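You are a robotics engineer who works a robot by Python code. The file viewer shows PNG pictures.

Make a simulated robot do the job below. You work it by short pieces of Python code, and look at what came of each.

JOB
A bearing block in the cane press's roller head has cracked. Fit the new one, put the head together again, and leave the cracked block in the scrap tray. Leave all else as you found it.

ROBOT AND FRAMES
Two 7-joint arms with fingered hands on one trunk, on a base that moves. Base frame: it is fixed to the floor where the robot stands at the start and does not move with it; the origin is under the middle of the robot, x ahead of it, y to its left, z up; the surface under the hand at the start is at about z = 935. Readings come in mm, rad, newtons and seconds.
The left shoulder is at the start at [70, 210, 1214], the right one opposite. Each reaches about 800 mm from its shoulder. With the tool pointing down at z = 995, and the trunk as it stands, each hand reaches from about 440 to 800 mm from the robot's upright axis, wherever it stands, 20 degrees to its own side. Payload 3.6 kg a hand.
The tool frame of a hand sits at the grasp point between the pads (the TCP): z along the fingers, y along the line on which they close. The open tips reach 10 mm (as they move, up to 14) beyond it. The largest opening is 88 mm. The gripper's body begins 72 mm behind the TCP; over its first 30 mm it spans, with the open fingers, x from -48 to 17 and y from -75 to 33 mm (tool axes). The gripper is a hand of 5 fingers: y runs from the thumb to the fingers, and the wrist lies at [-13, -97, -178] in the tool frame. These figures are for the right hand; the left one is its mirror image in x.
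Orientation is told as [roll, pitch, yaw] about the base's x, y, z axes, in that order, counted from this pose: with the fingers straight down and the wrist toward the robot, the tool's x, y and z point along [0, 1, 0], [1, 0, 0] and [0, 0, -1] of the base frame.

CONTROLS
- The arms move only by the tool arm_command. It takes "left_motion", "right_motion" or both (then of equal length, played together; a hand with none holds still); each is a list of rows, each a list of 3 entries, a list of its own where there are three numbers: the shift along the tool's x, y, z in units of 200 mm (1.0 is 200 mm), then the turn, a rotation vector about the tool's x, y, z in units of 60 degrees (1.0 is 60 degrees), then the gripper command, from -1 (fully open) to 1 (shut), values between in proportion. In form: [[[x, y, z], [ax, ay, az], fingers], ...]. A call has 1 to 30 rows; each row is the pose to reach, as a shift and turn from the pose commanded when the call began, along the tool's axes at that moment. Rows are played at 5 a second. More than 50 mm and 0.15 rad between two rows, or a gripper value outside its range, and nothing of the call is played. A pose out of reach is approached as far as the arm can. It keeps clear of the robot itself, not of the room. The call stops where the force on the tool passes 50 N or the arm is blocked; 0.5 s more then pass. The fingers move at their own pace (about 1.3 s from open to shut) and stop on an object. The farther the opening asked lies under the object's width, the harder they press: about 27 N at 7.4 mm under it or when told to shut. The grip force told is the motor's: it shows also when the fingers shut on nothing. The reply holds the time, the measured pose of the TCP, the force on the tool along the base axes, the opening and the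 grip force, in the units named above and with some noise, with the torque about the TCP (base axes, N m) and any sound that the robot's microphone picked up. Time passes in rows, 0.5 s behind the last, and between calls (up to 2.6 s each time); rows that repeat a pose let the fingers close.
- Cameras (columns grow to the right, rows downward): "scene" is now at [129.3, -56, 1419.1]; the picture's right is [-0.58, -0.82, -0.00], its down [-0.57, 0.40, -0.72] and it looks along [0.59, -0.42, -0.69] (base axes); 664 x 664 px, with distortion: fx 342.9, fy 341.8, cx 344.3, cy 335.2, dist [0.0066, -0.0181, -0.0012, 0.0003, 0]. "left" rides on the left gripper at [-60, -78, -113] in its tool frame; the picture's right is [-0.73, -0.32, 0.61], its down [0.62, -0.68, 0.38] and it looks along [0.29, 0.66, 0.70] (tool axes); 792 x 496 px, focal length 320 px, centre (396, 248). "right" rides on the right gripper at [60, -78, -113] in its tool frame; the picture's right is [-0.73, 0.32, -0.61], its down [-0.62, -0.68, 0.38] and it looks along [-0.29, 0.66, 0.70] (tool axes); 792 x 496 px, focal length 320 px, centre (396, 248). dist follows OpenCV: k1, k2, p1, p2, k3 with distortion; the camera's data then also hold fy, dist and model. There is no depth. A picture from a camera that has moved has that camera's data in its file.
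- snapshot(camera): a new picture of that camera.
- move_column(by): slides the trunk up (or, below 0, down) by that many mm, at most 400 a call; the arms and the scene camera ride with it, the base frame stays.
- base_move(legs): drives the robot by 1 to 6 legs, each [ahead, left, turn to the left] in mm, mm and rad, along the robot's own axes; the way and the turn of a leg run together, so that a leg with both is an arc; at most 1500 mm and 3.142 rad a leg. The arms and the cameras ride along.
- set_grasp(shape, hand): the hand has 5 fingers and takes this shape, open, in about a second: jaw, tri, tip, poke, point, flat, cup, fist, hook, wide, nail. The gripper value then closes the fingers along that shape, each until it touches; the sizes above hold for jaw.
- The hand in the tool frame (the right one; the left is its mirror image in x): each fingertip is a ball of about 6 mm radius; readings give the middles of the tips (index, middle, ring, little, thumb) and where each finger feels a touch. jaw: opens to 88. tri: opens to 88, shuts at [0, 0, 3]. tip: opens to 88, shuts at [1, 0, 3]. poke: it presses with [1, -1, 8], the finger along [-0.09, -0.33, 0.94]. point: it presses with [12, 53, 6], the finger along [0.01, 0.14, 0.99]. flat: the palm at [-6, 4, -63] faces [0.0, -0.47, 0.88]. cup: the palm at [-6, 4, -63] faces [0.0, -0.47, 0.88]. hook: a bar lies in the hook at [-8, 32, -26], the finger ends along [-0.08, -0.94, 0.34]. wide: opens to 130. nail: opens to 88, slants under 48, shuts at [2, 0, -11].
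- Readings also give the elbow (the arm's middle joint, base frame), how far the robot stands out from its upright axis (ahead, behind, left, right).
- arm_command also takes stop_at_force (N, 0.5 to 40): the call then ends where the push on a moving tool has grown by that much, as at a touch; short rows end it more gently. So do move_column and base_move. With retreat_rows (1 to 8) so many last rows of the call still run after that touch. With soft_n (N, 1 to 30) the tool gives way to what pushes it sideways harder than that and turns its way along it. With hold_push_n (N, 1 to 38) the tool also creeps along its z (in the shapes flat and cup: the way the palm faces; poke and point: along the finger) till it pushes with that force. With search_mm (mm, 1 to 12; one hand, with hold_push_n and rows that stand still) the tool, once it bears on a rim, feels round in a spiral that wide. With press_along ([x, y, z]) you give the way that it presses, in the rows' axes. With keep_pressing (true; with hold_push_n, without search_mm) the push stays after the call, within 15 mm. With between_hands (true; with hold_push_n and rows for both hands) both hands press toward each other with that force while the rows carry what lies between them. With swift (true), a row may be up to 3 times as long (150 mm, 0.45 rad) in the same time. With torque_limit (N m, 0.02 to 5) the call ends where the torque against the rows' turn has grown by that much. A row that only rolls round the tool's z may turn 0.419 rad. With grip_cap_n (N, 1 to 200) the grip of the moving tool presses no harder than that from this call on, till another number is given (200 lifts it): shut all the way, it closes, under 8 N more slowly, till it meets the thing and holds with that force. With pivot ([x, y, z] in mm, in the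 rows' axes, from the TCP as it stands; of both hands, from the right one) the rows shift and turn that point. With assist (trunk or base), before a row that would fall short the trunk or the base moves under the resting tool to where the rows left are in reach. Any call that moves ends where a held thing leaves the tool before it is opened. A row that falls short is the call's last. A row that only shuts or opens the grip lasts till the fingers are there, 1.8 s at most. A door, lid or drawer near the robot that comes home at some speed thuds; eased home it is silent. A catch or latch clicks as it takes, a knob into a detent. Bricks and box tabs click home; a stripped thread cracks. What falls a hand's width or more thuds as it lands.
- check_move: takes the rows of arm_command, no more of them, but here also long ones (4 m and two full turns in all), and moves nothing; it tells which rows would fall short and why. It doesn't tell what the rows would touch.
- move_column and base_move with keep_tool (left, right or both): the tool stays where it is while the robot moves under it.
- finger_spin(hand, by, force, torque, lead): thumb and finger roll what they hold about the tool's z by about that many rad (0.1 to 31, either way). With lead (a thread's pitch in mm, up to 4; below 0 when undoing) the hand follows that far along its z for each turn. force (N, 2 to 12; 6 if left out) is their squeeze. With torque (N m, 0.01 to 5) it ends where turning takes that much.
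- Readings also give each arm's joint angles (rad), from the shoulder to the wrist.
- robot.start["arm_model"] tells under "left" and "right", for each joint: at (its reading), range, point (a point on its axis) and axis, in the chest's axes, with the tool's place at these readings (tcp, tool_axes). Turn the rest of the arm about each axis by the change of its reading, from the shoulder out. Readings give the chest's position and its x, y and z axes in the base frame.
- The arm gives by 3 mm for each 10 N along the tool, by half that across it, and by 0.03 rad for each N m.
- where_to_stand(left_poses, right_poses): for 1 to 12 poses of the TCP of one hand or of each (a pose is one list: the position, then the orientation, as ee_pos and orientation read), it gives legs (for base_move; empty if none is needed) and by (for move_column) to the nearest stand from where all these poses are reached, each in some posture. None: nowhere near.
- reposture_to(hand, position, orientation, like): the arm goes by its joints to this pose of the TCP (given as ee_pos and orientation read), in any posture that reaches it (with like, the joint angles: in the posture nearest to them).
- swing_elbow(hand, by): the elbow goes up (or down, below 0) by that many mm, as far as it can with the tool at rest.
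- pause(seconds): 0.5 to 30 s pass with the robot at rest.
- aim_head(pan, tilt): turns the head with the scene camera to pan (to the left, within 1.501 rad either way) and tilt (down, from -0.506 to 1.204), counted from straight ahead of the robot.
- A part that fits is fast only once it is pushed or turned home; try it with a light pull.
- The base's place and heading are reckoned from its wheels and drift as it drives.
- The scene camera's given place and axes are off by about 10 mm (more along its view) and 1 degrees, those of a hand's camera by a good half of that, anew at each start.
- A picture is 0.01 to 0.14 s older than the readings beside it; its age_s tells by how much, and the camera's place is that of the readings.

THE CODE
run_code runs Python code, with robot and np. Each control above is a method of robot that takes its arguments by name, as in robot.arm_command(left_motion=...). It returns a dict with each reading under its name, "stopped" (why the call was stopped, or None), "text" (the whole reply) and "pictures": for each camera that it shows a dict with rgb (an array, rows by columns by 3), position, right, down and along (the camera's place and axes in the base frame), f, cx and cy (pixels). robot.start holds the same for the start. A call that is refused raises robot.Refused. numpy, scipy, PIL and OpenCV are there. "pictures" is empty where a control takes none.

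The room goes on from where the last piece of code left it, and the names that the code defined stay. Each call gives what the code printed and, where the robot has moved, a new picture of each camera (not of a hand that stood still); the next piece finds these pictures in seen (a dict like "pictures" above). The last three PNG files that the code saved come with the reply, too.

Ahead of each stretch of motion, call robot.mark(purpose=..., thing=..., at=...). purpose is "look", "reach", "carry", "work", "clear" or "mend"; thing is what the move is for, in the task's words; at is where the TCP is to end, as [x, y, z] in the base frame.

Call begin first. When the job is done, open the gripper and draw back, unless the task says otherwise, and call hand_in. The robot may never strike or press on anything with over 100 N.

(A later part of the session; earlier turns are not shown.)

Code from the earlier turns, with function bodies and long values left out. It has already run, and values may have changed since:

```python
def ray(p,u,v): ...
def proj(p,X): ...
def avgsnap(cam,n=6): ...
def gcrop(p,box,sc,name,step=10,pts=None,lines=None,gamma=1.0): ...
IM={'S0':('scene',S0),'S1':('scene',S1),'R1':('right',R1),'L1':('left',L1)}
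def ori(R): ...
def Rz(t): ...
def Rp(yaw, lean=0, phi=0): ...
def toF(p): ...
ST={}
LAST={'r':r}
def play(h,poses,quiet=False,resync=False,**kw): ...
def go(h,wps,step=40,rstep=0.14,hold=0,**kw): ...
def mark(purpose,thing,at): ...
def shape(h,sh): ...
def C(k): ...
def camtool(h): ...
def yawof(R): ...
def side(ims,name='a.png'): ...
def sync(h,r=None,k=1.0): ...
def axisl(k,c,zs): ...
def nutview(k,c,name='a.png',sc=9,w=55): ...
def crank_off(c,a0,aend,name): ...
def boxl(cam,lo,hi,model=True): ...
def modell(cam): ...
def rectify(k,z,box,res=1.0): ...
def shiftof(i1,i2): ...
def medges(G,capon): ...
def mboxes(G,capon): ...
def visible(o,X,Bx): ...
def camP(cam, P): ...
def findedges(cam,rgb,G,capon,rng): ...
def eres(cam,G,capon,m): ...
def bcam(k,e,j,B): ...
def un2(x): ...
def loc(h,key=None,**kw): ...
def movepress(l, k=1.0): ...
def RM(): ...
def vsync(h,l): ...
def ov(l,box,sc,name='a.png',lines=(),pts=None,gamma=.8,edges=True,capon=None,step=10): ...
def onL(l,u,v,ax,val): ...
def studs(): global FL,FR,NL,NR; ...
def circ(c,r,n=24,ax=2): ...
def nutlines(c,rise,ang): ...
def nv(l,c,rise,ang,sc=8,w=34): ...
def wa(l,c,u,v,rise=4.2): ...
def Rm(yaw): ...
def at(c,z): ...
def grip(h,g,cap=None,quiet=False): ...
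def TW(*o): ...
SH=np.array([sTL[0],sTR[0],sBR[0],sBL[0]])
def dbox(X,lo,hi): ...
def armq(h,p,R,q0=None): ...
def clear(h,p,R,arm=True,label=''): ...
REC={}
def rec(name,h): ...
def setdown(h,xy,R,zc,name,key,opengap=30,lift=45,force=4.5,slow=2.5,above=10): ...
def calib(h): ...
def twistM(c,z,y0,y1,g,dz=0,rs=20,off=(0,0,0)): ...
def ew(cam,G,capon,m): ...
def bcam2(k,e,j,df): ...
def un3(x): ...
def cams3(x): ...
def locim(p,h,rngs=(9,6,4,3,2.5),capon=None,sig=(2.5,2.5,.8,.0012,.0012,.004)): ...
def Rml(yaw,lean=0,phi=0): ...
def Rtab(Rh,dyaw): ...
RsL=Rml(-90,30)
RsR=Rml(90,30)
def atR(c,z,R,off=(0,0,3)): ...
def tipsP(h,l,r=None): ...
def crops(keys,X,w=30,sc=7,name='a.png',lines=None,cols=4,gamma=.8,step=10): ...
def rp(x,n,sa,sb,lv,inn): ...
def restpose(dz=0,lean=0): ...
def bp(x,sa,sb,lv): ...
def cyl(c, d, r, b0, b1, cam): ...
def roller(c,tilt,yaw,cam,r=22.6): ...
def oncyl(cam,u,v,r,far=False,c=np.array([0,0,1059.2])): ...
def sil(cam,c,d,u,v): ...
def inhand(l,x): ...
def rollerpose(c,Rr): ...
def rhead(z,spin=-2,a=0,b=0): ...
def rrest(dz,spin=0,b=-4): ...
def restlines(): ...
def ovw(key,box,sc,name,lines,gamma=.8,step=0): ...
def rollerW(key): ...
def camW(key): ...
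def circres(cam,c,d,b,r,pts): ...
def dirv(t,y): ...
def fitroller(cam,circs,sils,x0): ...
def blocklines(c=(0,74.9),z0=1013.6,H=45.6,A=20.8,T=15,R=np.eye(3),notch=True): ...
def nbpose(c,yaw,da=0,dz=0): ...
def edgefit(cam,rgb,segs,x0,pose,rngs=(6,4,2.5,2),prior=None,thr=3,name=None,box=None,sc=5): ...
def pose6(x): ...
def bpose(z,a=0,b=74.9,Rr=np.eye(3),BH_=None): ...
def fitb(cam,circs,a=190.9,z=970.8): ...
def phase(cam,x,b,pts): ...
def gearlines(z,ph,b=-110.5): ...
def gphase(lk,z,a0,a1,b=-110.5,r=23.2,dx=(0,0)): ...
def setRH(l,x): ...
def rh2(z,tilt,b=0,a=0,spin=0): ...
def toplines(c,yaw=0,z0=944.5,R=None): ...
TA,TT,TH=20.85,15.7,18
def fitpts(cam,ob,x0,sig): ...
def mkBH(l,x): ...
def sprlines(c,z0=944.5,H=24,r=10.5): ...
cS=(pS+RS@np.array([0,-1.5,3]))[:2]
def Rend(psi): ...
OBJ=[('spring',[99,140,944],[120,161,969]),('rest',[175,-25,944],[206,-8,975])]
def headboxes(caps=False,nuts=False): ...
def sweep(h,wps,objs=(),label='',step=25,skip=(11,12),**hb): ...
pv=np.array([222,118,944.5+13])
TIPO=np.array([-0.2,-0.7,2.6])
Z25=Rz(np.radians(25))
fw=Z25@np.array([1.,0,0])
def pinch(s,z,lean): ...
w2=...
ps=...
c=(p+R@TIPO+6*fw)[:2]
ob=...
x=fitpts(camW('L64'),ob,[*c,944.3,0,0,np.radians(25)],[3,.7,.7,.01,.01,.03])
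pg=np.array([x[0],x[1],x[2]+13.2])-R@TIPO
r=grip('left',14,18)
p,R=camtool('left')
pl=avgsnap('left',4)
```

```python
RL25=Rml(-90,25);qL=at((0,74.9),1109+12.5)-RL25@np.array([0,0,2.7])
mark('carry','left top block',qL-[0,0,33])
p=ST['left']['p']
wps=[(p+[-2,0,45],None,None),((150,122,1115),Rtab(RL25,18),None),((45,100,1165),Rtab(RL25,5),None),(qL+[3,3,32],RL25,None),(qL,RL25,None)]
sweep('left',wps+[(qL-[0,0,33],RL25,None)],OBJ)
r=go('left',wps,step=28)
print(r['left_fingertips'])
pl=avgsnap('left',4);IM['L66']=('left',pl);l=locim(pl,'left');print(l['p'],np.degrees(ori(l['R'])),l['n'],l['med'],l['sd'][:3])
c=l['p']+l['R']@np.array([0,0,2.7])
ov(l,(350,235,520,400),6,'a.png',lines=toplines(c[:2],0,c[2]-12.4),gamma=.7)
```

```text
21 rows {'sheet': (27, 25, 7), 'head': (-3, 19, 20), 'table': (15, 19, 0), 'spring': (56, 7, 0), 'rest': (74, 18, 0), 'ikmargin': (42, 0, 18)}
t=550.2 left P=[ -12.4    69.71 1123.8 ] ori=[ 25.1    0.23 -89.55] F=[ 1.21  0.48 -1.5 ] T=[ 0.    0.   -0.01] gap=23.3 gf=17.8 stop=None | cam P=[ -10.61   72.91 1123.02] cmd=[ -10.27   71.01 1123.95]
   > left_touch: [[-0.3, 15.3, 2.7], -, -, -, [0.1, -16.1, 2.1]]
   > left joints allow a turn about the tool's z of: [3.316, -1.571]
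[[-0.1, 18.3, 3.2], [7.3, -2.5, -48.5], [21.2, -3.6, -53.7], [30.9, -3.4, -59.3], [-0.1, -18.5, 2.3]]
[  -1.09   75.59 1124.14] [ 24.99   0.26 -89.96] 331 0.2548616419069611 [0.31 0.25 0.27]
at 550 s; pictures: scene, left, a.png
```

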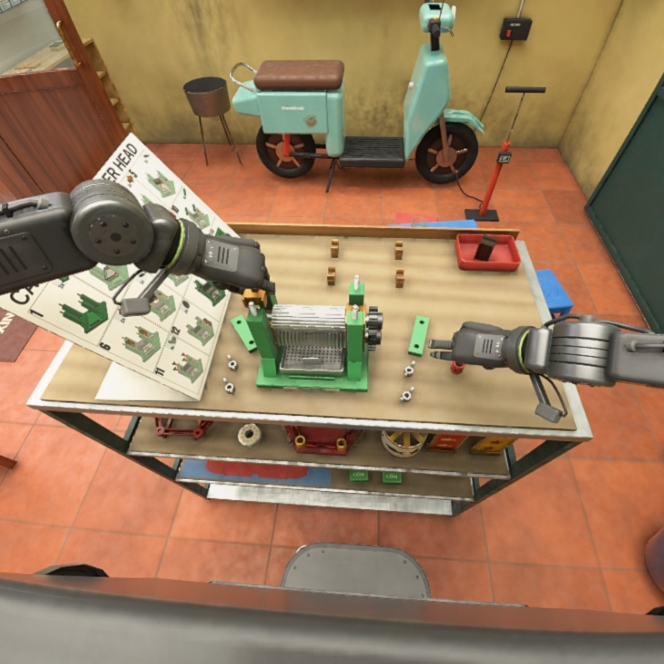

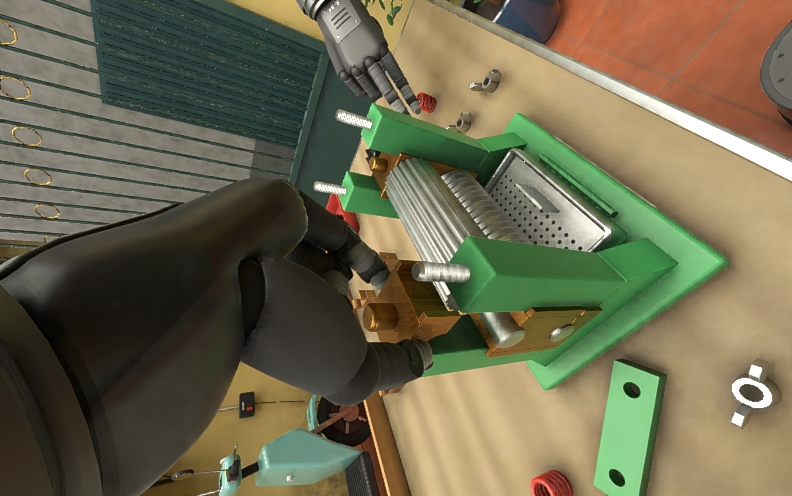

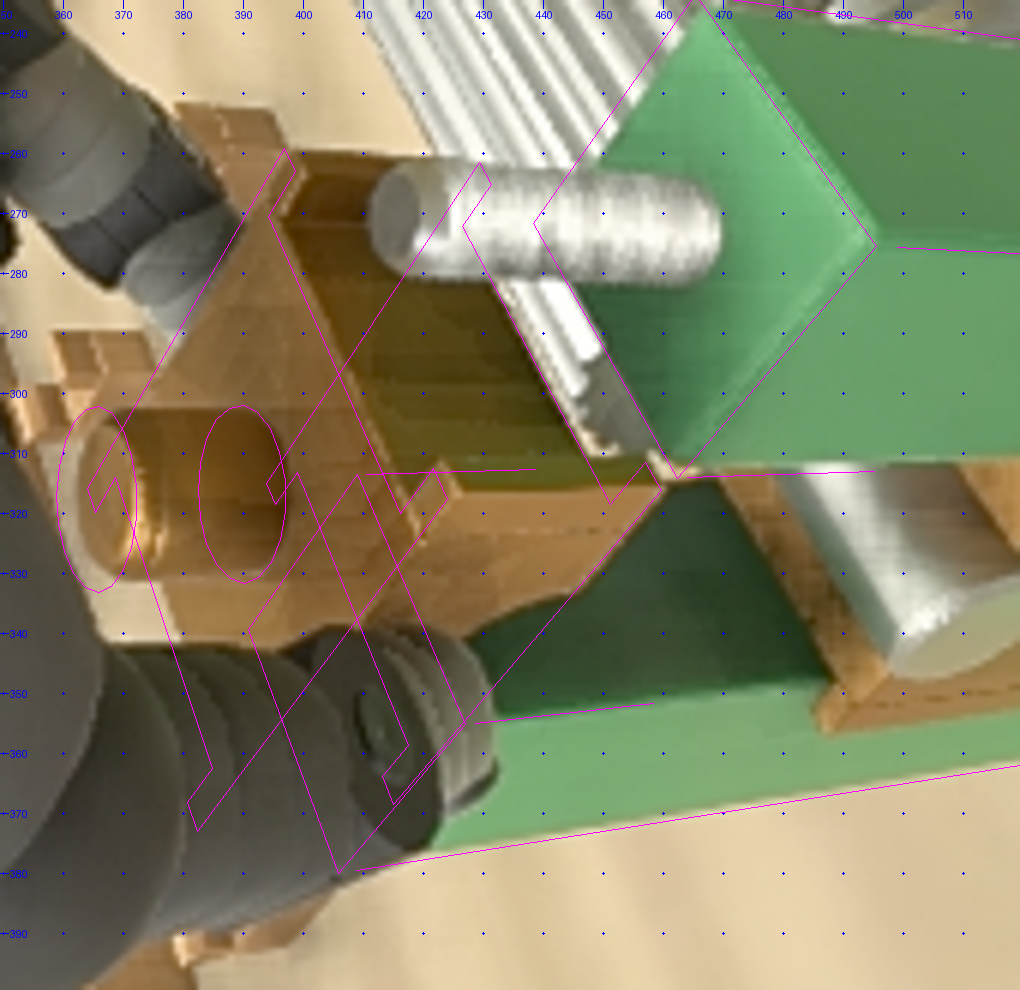

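```python
vsync('left',l)
BH=mkBH(l,np.r_[c[0]-0.2,c[1],c[2]-12.7,0,0,0])
ps=[(*bpose(z,b=74.9),14) for z in(1108,1106.5,1105,1103.5,1102,1100.5,1099,1096,1092,1088,1084,1081,1079,1077.5,1076.5)]
r=play('left',ps,stop_at_force=4.5)
print(r['left_fingertips'])
l=loc('left','L67');c=l['p']+l['R']@BH['p'];print(c)
ov(l,(350,235,560,400),5,'a.png',lines=toplines(c[:2],0,c[2]),gamma=.7,step=0)
```

```text
t=553.5 left P=[  -9.86   70.3  1091.8 ] ori=[ 25.1    0.23 -89.55] F=[-1.37 -0.32  0.1 ] T=[-0.01 -0.03  0.  ] gap=23.3 gf=18.4 stop=None | cam P=[  -9.34   70.58 1092.38] cmd=[ -10.07   71.   1091.65]
   > left_touch: [[0.1, 15.6, 3.1], -, -, -, [-0.5, -16.5, 2.5]]
   > left joints allow a turn about the tool's z of: [3.491, -1.571]
[[-0.1, 18.3, 3.2], [7.3, -2.5, -48.5], [20.8, -2.7, -54.6], [30.9, -3.4, -59.3], [-0.1, -18.5, 2.3]]
loc left: tool in head frame [  -0.37   74.83 1092.7 ] ori [ 25.02   0.25 -89.94] corr [-0.11  0.39  0.36] [ 0.01  0.01 -0.02] n=310 med=0.27 sd=[0.29 0.24 0.24]
[   0.58   74.84 1077.55]
at 554 s; pictures: scene, left, a.png
```

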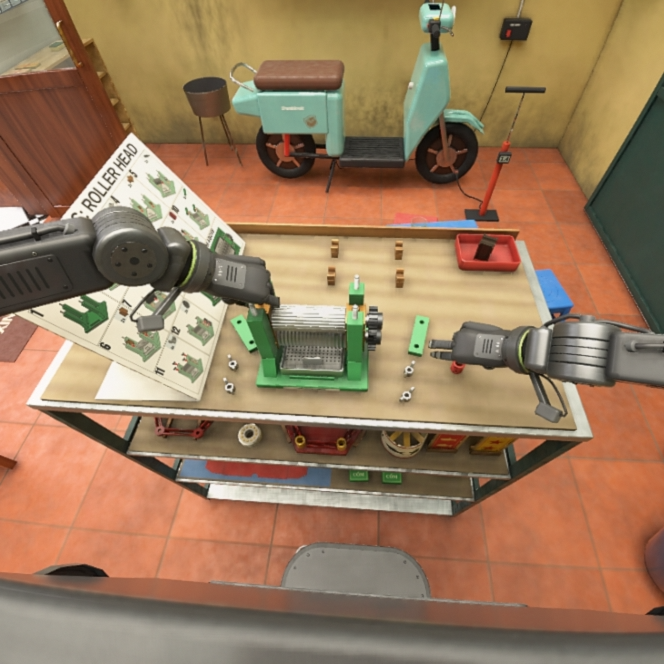

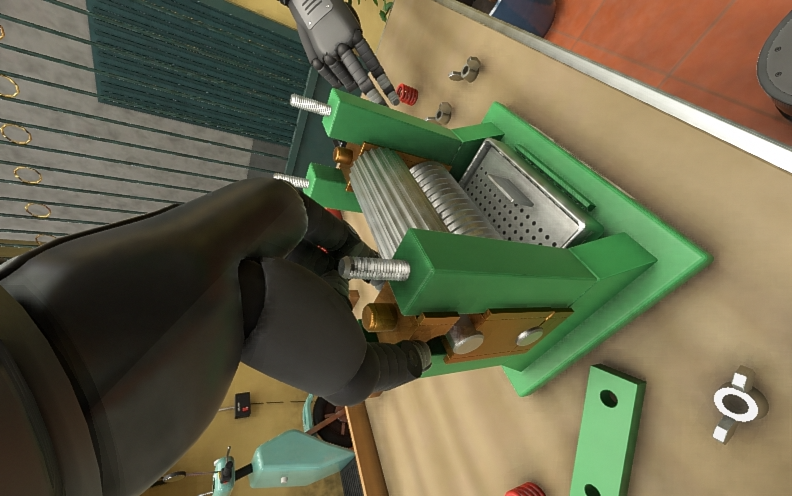

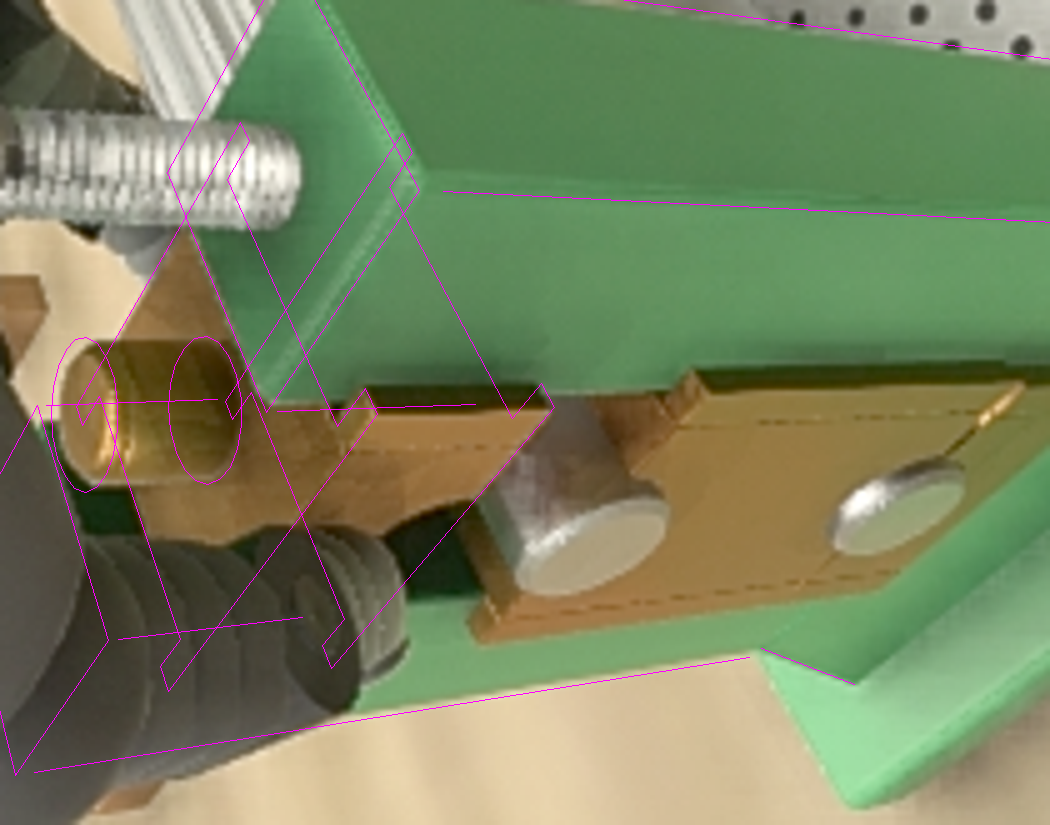

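```python
vsync('left',l)
mark('clear','left top block',at((-1,75),1145))
r=grip('left',35);print(r['text'][-200:])
p=ST['left']['p']
r=go('left',[(p+[0,0,25],None,37),(p+[0,3,55],None,40)],step=18,quiet=True)
l=loc('left','L68')
ov(l,(380,235,640,400),4.5,'a.png',lines=toplines((0,74.9),0,1059.2),gamma=.7,step=0)
```

```text
t=555.1 left P=[ -10.39   70.97 1091.4 ] ori=[ 25.1    0.17 -89.55] F=[ 0.57 -0.14  0.3 ] T=[-0.02  0.03  0.01] gap=38.7 gf=0.2 stop=None | cam P=[ -10.14   70.73 1091.69] cmd=[  -9.5    70.95 1092.7 ]
   > left_mean force: [-0.32, 0.15, -0.1]
   > left_touch: [[-2.1, 28.1, 10.7], -, -, -, -]
   > right_mean force: [-0.07, 0.1, -0.12]
   > left joints allow a turn about the tool's z of: [3.491, -1.571]
[[0.7, 25.5, 3.2], [7.3, -2.5, -48.5], [20.8, -2.7, -54.6], [30.9, -3.4, -59.3], [0.2, -25.0, 3.1]]
ands out: [509.0, 267.0, 547.0, 544.0]
chest position: [23.3, -134.0, 1321.7]
chest axes: [[0.9545, -0.2983, -0.0024], [0.2983, 0.9545, -0.0001], [0.0023, -0.0007, 1.0]]
head pan, tilt: [0.049, 0.948]
loc left: tool in head frame [  -0.13   78.03 1146.69] ori [ 25.03   0.19 -89.97] corr [-0.26 -0.7  -0.74] [-0.05  0.02  0.05] n=373 med=0.44 sd=[0.33 0.24 0.27]
at 557 s; pictures: scene, left, a.png
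```

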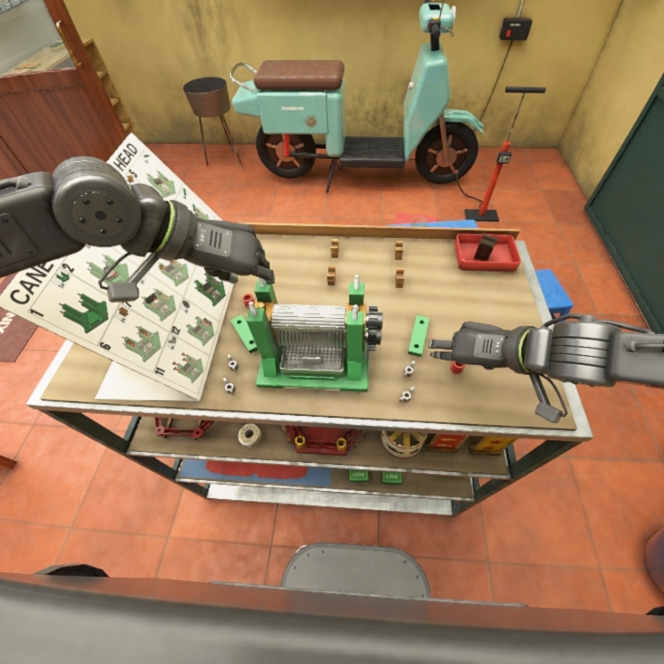

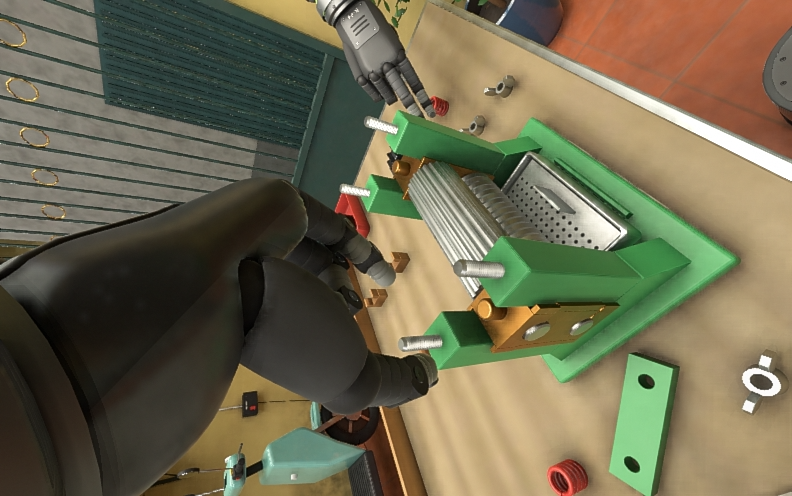

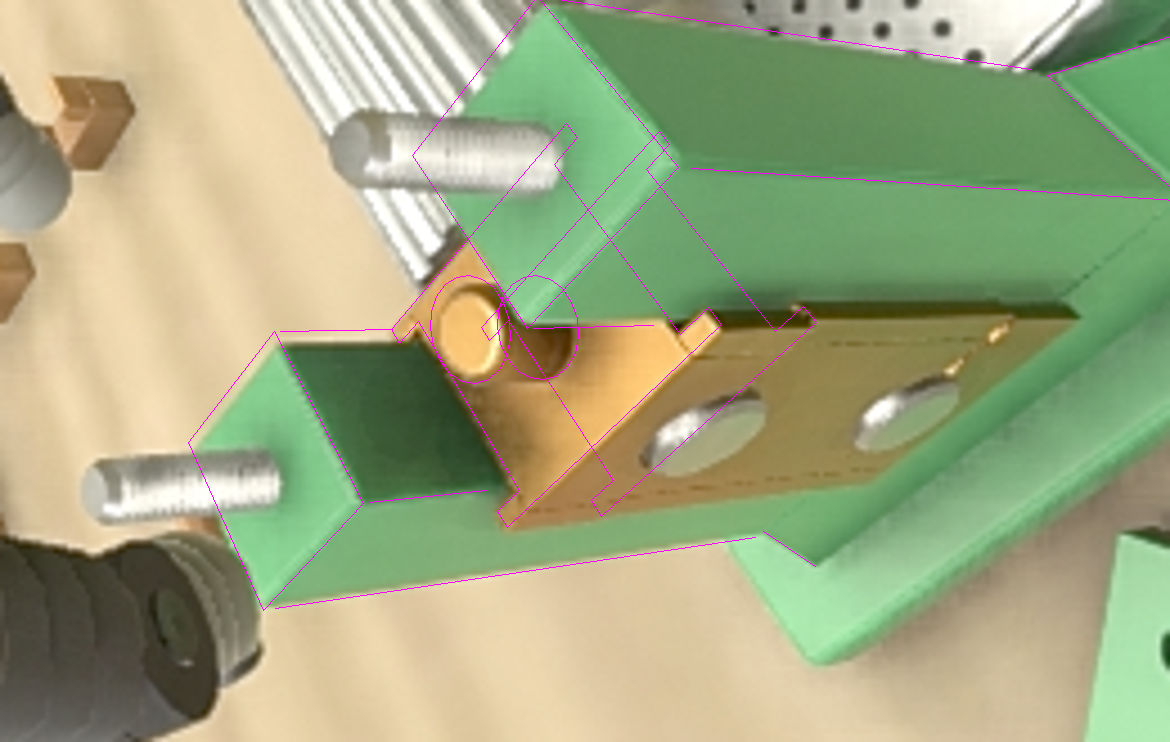

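```python
vsync('left',l)
pSL,RSL=REC['sprL']['p'],REC['sprL']['R']
mark('reach','left spring',pSL)
p=ST['left']['p']
wps=[(p+[8,36,12],None,42),((90,138,1105),Rtab(RsL,26),44),(pSL+[0,0,36],RSL,44)]
sweep('left',wps+[(pSL,RSL,40)],skip=(11,12))
r=go('left',wps,step=32)
shape('left','tri')
pl=avgsnap('left',4);IM['L69']=('left',pl)
cSL=(pSL+RSL@np.array([0,-1.0,3]))[:2];q=proj(camW('L69'),[[*cSL,958]])[0]
a=ovw('L69',(q[0]-45,q[1]-45,q[0]+45,q[1]+45),9,None,sprlines(cSL),step=10,gamma=.7)
pr=avgsnap('right',6);IM['R56']=('right',pr);q=proj(camW('R56'),[[*cS,958]])[0]
b=ovw('R56',(q[0]-45,q[1]-45,q[0]+45,q[1]+45),9,None,sprlines(cS),step=10,gamma=.7);side([a,b],'a.png')
```

```text
15 rows {'sheet': (1, 24, 14), 'head': (13, 19, 3), 'table': (8, 19, 14), 'ikmargin': (44, 0, 0)}
t=559.0 left P=[108.07 149.02 996.6 ] ori=[ 29.74   0.17 -55.11] F=[-0.01  1.04  0.  ] T=[-0.03 -0.02 -0.01] gap=42.9 gf=0.1 stop=None | cam P=[110.1  149.72 997.17] cmd=[109.56 150.74 997.95]
   > left joints allow a turn about the tool's z of: [3.142, -1.396]
[[-7.6, 48.7, 1.9], [7.8, 46.1, 4.1], [20.9, -5.6, -45.9], [30.2, -6.4, -51.3], [-0.2, -49.9, 0.1]] 80.9
at 562 s; pictures: scene, left, a.png
```

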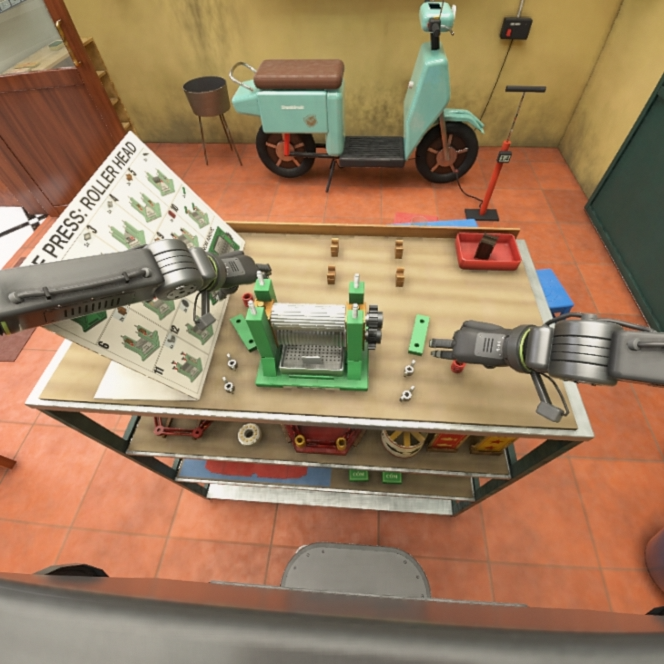

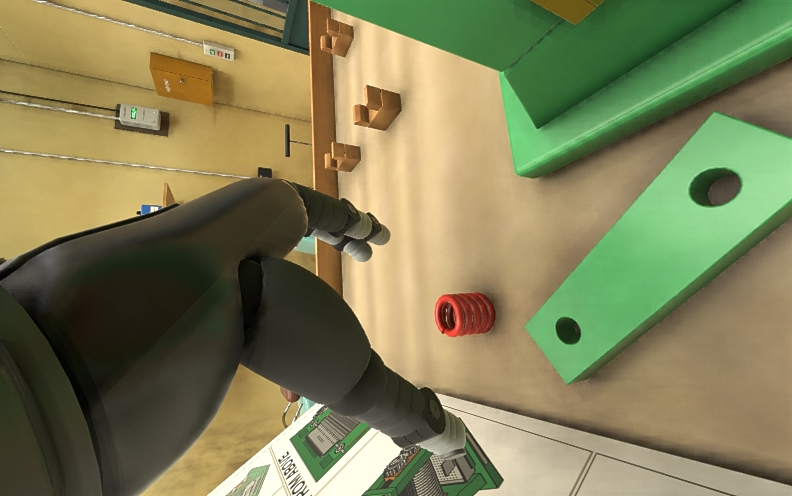

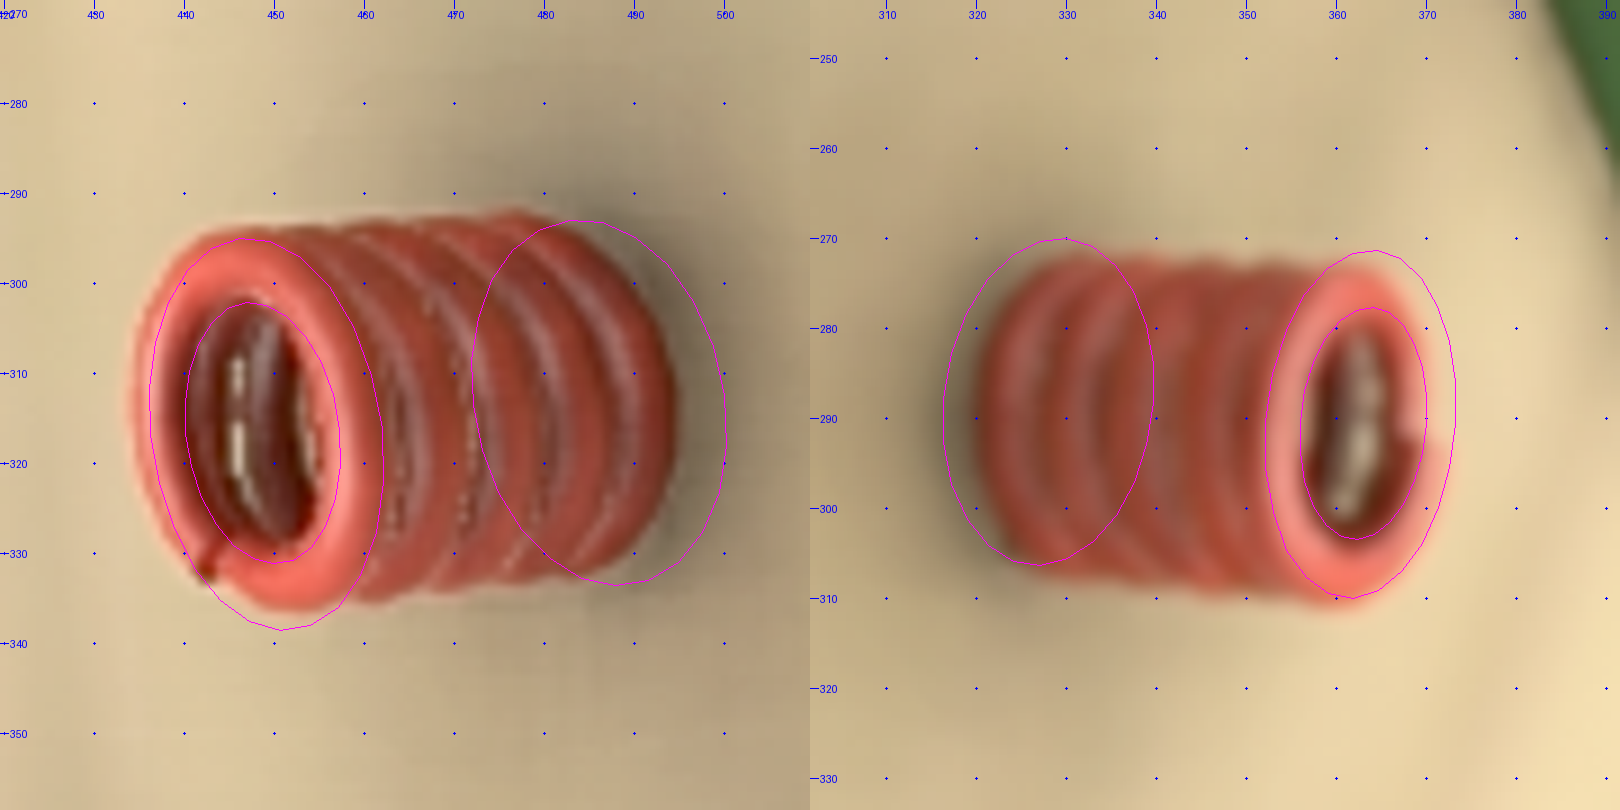

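```python
r=LAST['r'];print(toF(r['left_elbow']),toF(r['chest position']),r['trunk travel left (down, up)'])
r=robot.move_column(by=72,keep_tool='both');LAST['r']=r;print(r['stopped'],toF(r['chest position']),toF(r['left_elbow']))
sync('left');sync('right')
sweep('left',[(pSL,RSL,40)])
pl=avgsnap('left',4);IM['L70']=('left',pl);pr=avgsnap('right',6);IM['R57']=('right',pr)
def fitspring(cam,rgb,c0,z0=944.3,sig=(3,3,.8)):
    # red silhouette of a standing spring: fit its axis from the blob's centre
    im=rgb.astype(float);m=(im[...,0]>1.55*im[...,1])&(im[...,0]>60)
    from scipy import ndimage as ni
    q=proj(cam,[[c0[0],c0[1],z0+12]])[0];lab,n=ni.label(ni.binary_closing(m,iterations=2));k=lab[int(q[1]),int(q[0])]
    if k==0: k=np.bincount(lab[int(q[1])-15:int(q[1])+15,int(q[0])-15:int(q[0])+15].ravel())[1:].argmax()+1
    B=ni.binary_fill_holes(lab==k);v,u=np.nonzero(B);cen=np.array([u.mean(),v.mean()])
    o,d=ray(cam,*cen);X=o+d*(z0+12.3-o[2])/d[2];return X,B.sum()
for h,k,c0 in(('left','L70',cSL),('right','R57',cS)): print(h,fitspring(camW(k),IM[k][1]['rgb'],c0),c0,camtool(h)[0])
```

```text
[-232.72  347.9  1268.7 ] [-488.18  -99.11 1317.8 ] [-857.0, 83.0]
None [-488.43 -100.34 1392.7 ] [-224.11  326.81 1301.8 ]
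 3 rows {'sheet': (18, 20, 2), 'head': (40, 1, 0), 'table': (8, 19, 2), 'ikmargin': (93, 0, 0)}
left (array([111.48, 151.24, 956.6 ]), np.int64(2293)) [110.21 152.43] [108.83 148.84 996.72]
right (array([ -26.59, -266.67,  956.6 ]), np.int64(1768)) [ -27.71 -266.74] [ -28.95 -265.29  998.55]
at 569 s; pictures: scene
```

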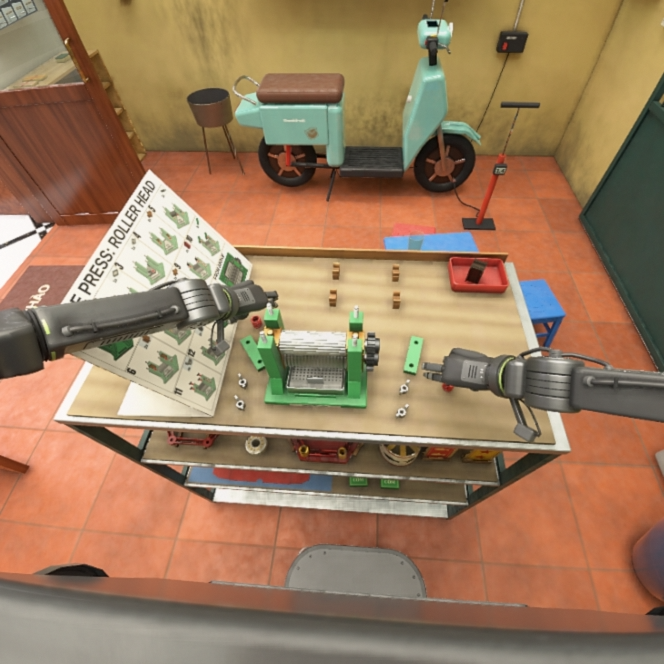

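```python
ps=avgsnap('scene',6);IM['S9']=('scene',ps)
L_=[list(SH)+[SH[0]]]+[[at((s*41.6,t*87.4),1102.5) for s,t in((1,1),(1,-1),(-1,-1),(-1,1),(1,1))]]
a=ovw('S5',(30,160,290,430),3,None,L_);b=ovw('S9',(30,160,290,430),3,None,L_);side([a,b],'a.png')
```

```text
at 572 s; pictures: a.png
```

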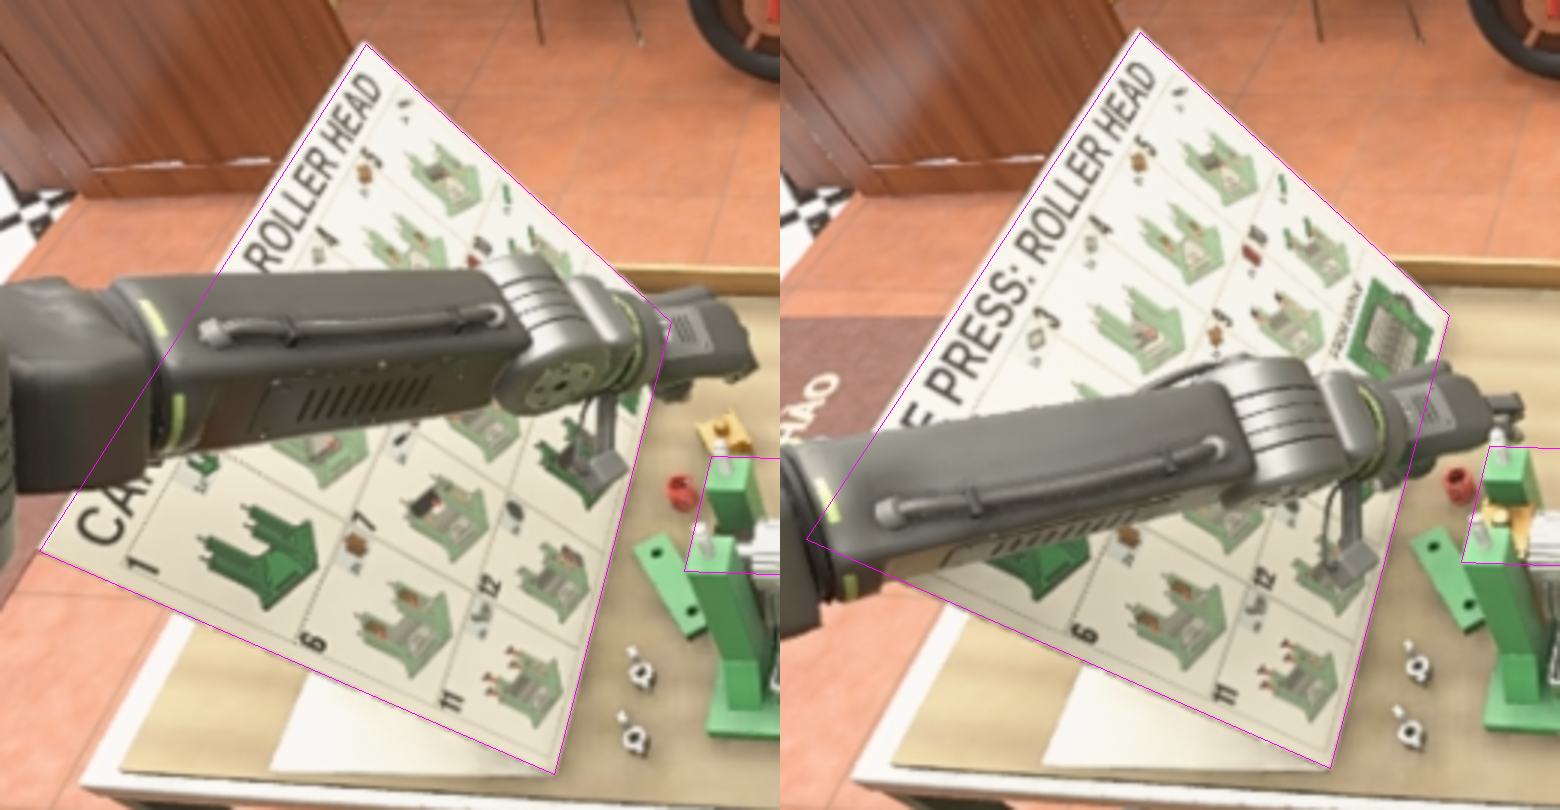

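```python
def pickspring(h,c,R,name,yo):
    p_,R_=camtool(h);ST[h]['p']=p_;ST[h]['R']=R_
    pg=np.array([c[0],c[1],959.6])-R@np.array([0,yo,3]);mark('reach',name,pg)
    r=go(h,[(pg+[0,0,18],R,46),(pg,R,36)],step=6,stop_at_force=5)
    if r['stopped']: return r
    return grip(h,6,11)
RS0=Rtab(RsR,-10)
r=pickspring('right',(-26.8,-266.7),RS0,'right spring',-1.7)
pr=avgsnap('right',6);IM['R58']=('right',pr)
q=at((0,-74.9),1077.2+15.2)-RsR@np.array([0,-1.7,3]);qSR=q.copy()
mark('carry','right spring',q)
p=ST['right']['p']
r=go('right',[(p+[0,0,45],None,None),((-20,-190,1120),RsR,None),(q+[0,-45,50],RsR,None),(q+[0,-5,42],RsR,None),(q+[0,0,19],RsR,None)],step=30)
print(r['right_fingertips'])
pr=avgsnap('right',6);IM['R59']=('right',pr);l=locim(pr,'right');print(l['p'],np.degrees(ori(l['R'])),l['n'],l['med'],l['sd'][:3])
c=l['p']+l['R']@np.array([0,-1.7,3]);p_,R_=toF(C('R58')['position']),None
a=gcrop(IM['R58'][1],(340,250,450,345),7.5,None,gamma=.7)
b=ov(l,(340,250,450,345),7.5,None,lines=sprlines(c[:2],c[2]-15.2,r=10.2)+[circ([0,-74.9,1089.3],5.8)],gamma=.7,edges=False);side([a,b],'a.png')
```

```text
t=576.7 right P=[ -27.89 -264.99  962.4 ] ori=[-30.02   0.23  80.91] F=[-0.93 -0.71 -0.5 ] T=[0.03 0.03 0.02] gap=34.3 gf=0.0 stop=None | cam P=[ -27.02 -265.15  962.33] cmd=[ -28.   -264.78  962.2 ]
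   > right joints allow a turn about the tool's z of: [2.793, -0.524]
t=578.5 right P=[ -27.91 -264.58  962.2 ] ori=[-30.02   0.23  80.91] F=[-0.19  0.26  0.7 ] T=[-0.04  0.02  0.02] gap=17.0 gf=11.4 stop=None | cam P=[ -27.06 -264.72  962.21] cmd=[ -28.   -264.78  962.2 ]
   > left_mean force: [-0.3, -0.09, 0.08]
   > right_mean force: [-0.02, -0.08, 0.18]
   > right_touch: [[5.5, 10.0, 3.9], [-4.9, 11.2, 1.1], -, -, [-0.4, -10.4, 2.2]]
   > right joints allow a turn about the tool's z of: [2.793, -0.524]
[[6.6, 14.9, 2.7], [-6.9, 13.8, 3.1], [-21.3, -5.7, -52.0], [-29.1, -6.0, -57.1], [-0.1, -13.5, 1.8]]
t=584.0 right P=[ -10.98  -77.42 1114.6 ] ori=[-30.19   0.34  90.3 ] F=[-0.52  0.99 -0.8 ] T=[-0.01  0.03  0.01] gap=16.7 gf=11.5 stop=None | cam P=[ -10.15  -75.61 1114.02] cmd=[  -9.2   -77.09 1114.  ]
   > right_touch: [[5.3, 10.2, 3.6], [-6.8, 11.4, 3.7], -, -, [-0.5, -9.9, 2.4]]
   > right joints allow a turn about the tool's z of: [1.222, -0.349]
[[6.6, 14.9, 2.7], [-6.9, 13.7, 3.2], [-20.7, -4.1, -55.2], [-31.0, -4.9, -58.1], [-0.7, -14.0, 1.6]]
[  -1.37  -72.65 1113.71] [-30.16   0.16  89.74] 280 0.5061630502917818 [0.35 0.24 0.27]
at 586 s; pictures: scene, right, a.png
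```

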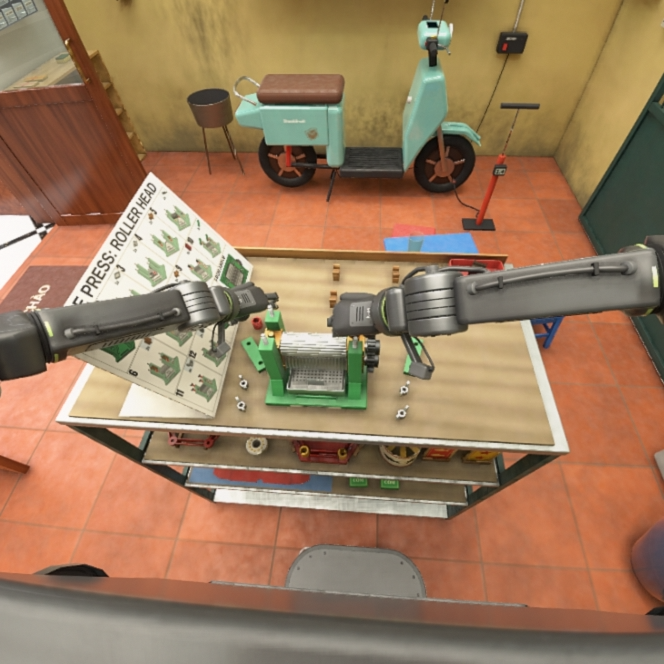

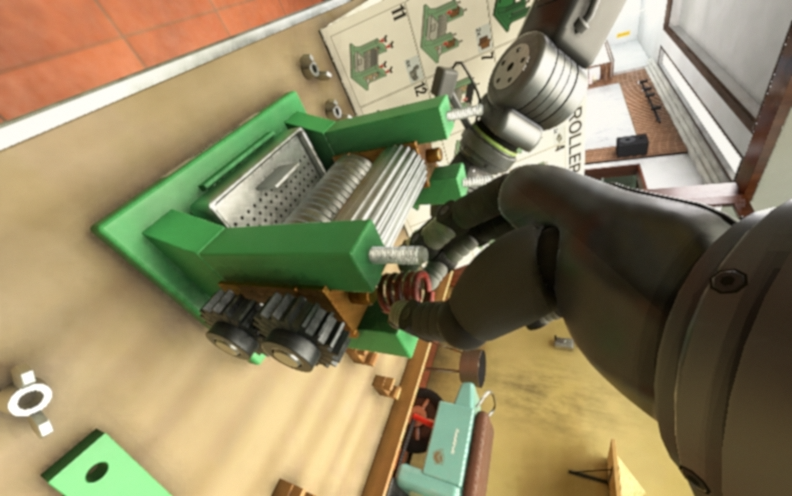

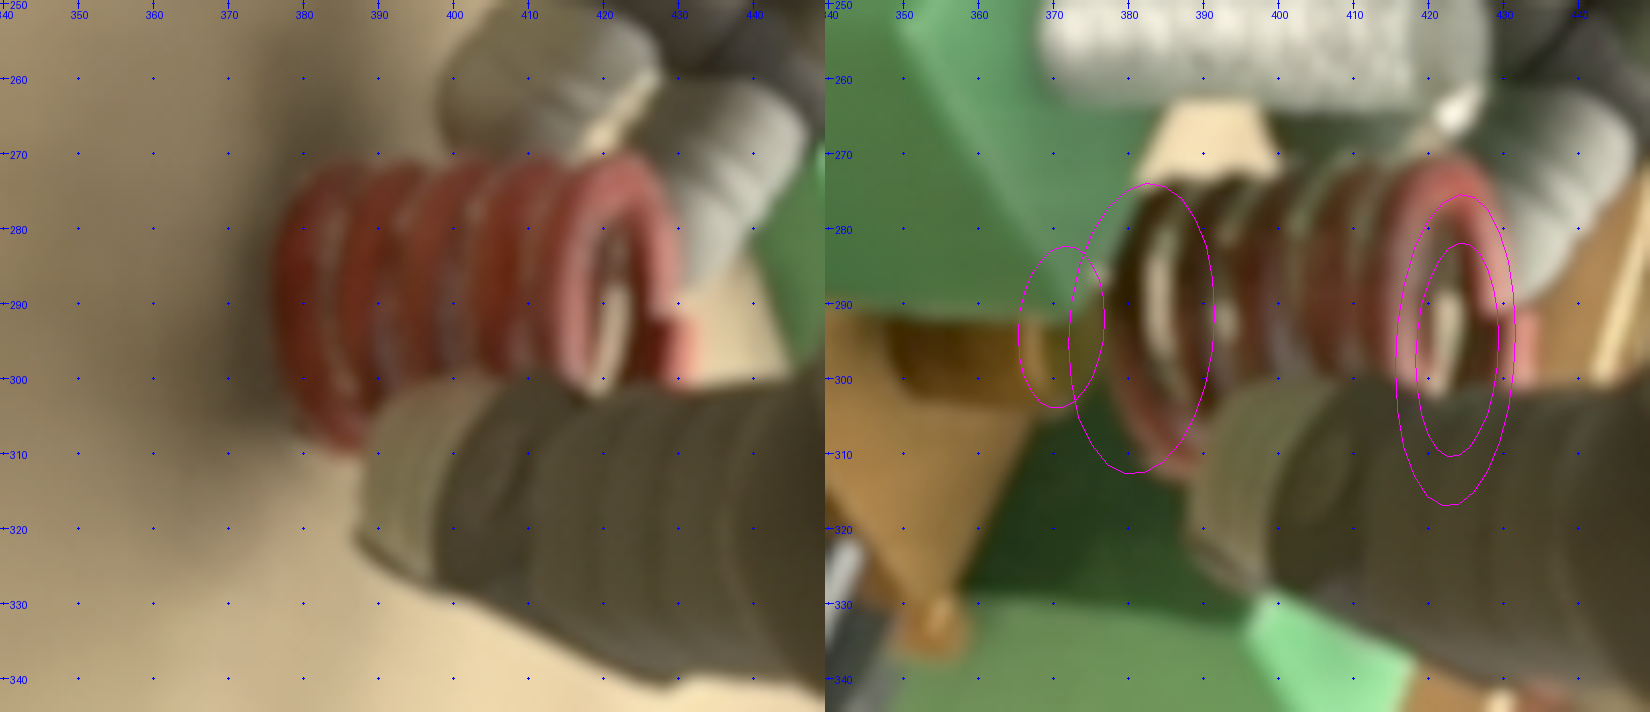

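```python
vsync('right',l)
BH=mkBH(l,np.r_[0.0,-74.1,c[2]-14.6,np.radians(-4),0,0])
ps=[(*bpose(z,b=-74.9),6) for z in(1095.5,1094,1092.5,1091,1089.5,1088,1086.5,1085,1083,1081,1079,1077,1075,1073)]
r=play('right',ps,stop_at_force=4.5)
print(r['right_fingertips'])
l=loc('right','R60');print(l['p']+l['R']@BH['p'])
ov(l,(330,240,470,350),8,'a.png',lines=sprlines((0,-74.9),1077.2,r=10.2),gamma=.6,edges=False,step=0)
```

```text
t=589.6 right P=[ -11.52  -79.05 1107.6 ] ori=[-29.97  -3.84  90.3 ] F=[0.16 0.16 2.6 ] T=[-0.    0.04  0.  ] gap=17.3 gf=11.3 stop=stopped in row 8 (right hand): the force on the tool changed by as much as was asked; the commanded pose now lies on the row's line, as far along as the tool got | cam P=[  -8.5   -79.53 1108.35] cmd=[ -10.    -79.29 1107.98]
   > right_touch: [[6.4, 11.1, 3.3], [-6.3, 11.1, 2.6], -, -, [0.4, -10.5, 2.6]]
   > right joints allow a turn about the tool's z of: [1.92, -0.349]
   > stopped in row 8 (right hand): the force on the tool changed by as much as was asked; the commanded pose now lies on the row's line, as far along as the tool got
[[7.0, 12.9, 2.3], [-6.7, 15.1, 3.4], [-20.7, -4.1, -55.2], [-31.0, -4.9, -58.1], [0.0, -14.0, 2.3]]
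loc right: tool in head frame [  -1.12  -74.87 1108.18] ori [-29.91  -3.96  89.8 ] corr [-0.15  0.46 -0.13] [0.07 0.07 0.1 ] n=268 med=0.50 sd=[0.36 0.24 0.27]
[   0.18  -75.08 1090.92]
at 590 s; pictures: scene, right, a.png
```

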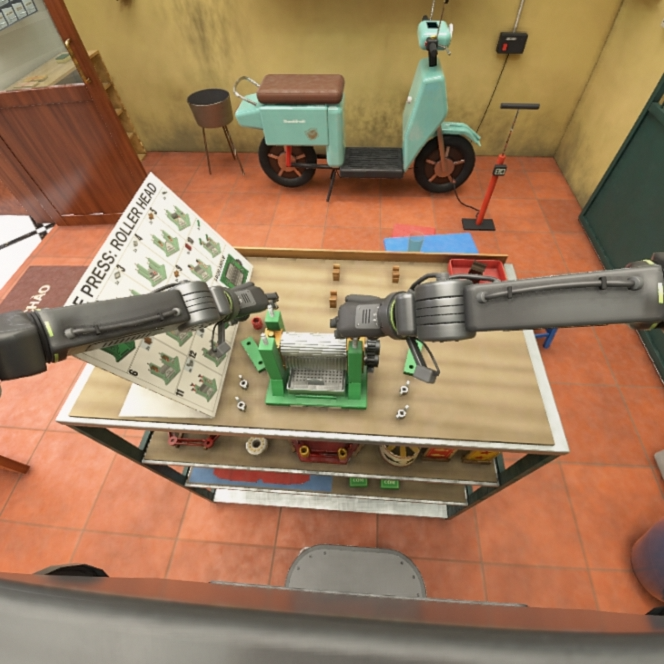

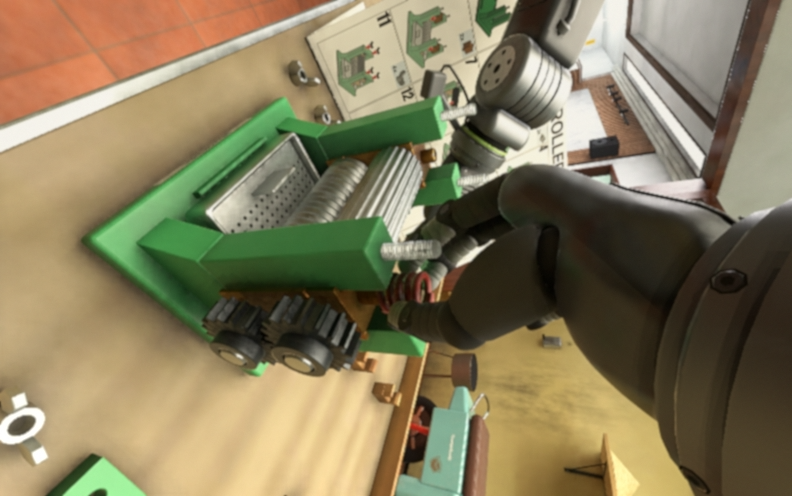

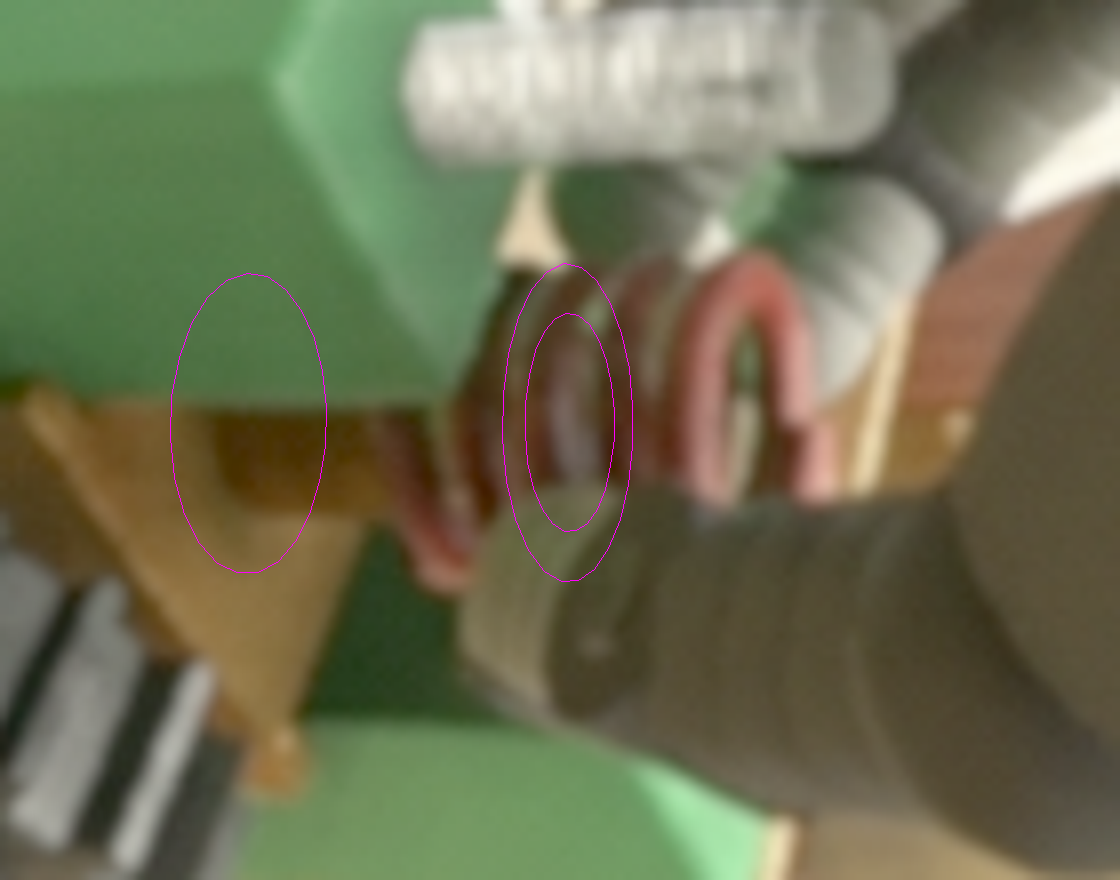

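```python
vsync('right',l)
p=ST['right']['p'].copy();R=ST['right']['R'].copy();dd=np.array([-0.9,1.2,0])
ps=[(p+dd*s+[0,0,z],R,6) for s,z in[(.4,.8),(.8,.6),(1,0),(1,-1),(1,-2),(1,-3.5),(1,-5),(1,-7),(1,-9),(1,-11),(1,-13),(1,-15),(1,-17)]]
r=play('right',ps,stop_at_force=4.5)
print(r['right_fingertips'])
pr=avgsnap('right',6);IM['R61']=('right',pr);l=locim(pr,'right');print(l['p'],l['p']+l['R']@BH['p'])
ov(l,(330,240,470,350),8,'a.png',lines=sprlines((0,-74.9),(l['p']+l['R']@BH['p'])[2]-1.4,r=10.2),gamma=.6,edges=False,step=0)
```

```text
t=594.3 right P=[ -12.3   -78.88 1108.1 ] ori=[-29.85  -3.72  90.3 ] F=[ 0.48 -1.21  3.7 ] T=[-0.    0.01  0.  ] gap=19.9 gf=10.8 stop=stopped in row 7 (right hand): the force on the tool changed by as much as was asked; the commanded pose now lies on the row's line, as far along as the tool got | cam P=[ -10.91  -78.85 1106.42] cmd=[ -11.51  -78.88 1107.24]
   > right_touch: [[4.8, 9.8, 2.6], [-6.2, 10.4, 1.6], -, -, [0.1, -10.5, 1.6]]
   > right joints allow a turn about the tool's z of: [1.92, -0.349]
   > stopped in row 7 (right hand): the force on the tool changed by as much as was asked; the commanded pose now lies on the row's line, as far along as the tool got
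[[5.8, 12.5, 2.3], [-7.5, 14.2, 2.0], [-20.7, -4.1, -55.2], [-31.0, -4.9, -58.1], [0.0, -14.0, 2.3]]
[  -1.88  -73.92 1107.58] [  -0.61  -74.15 1090.32]
at 596 s; pictures: scene, a.png
```

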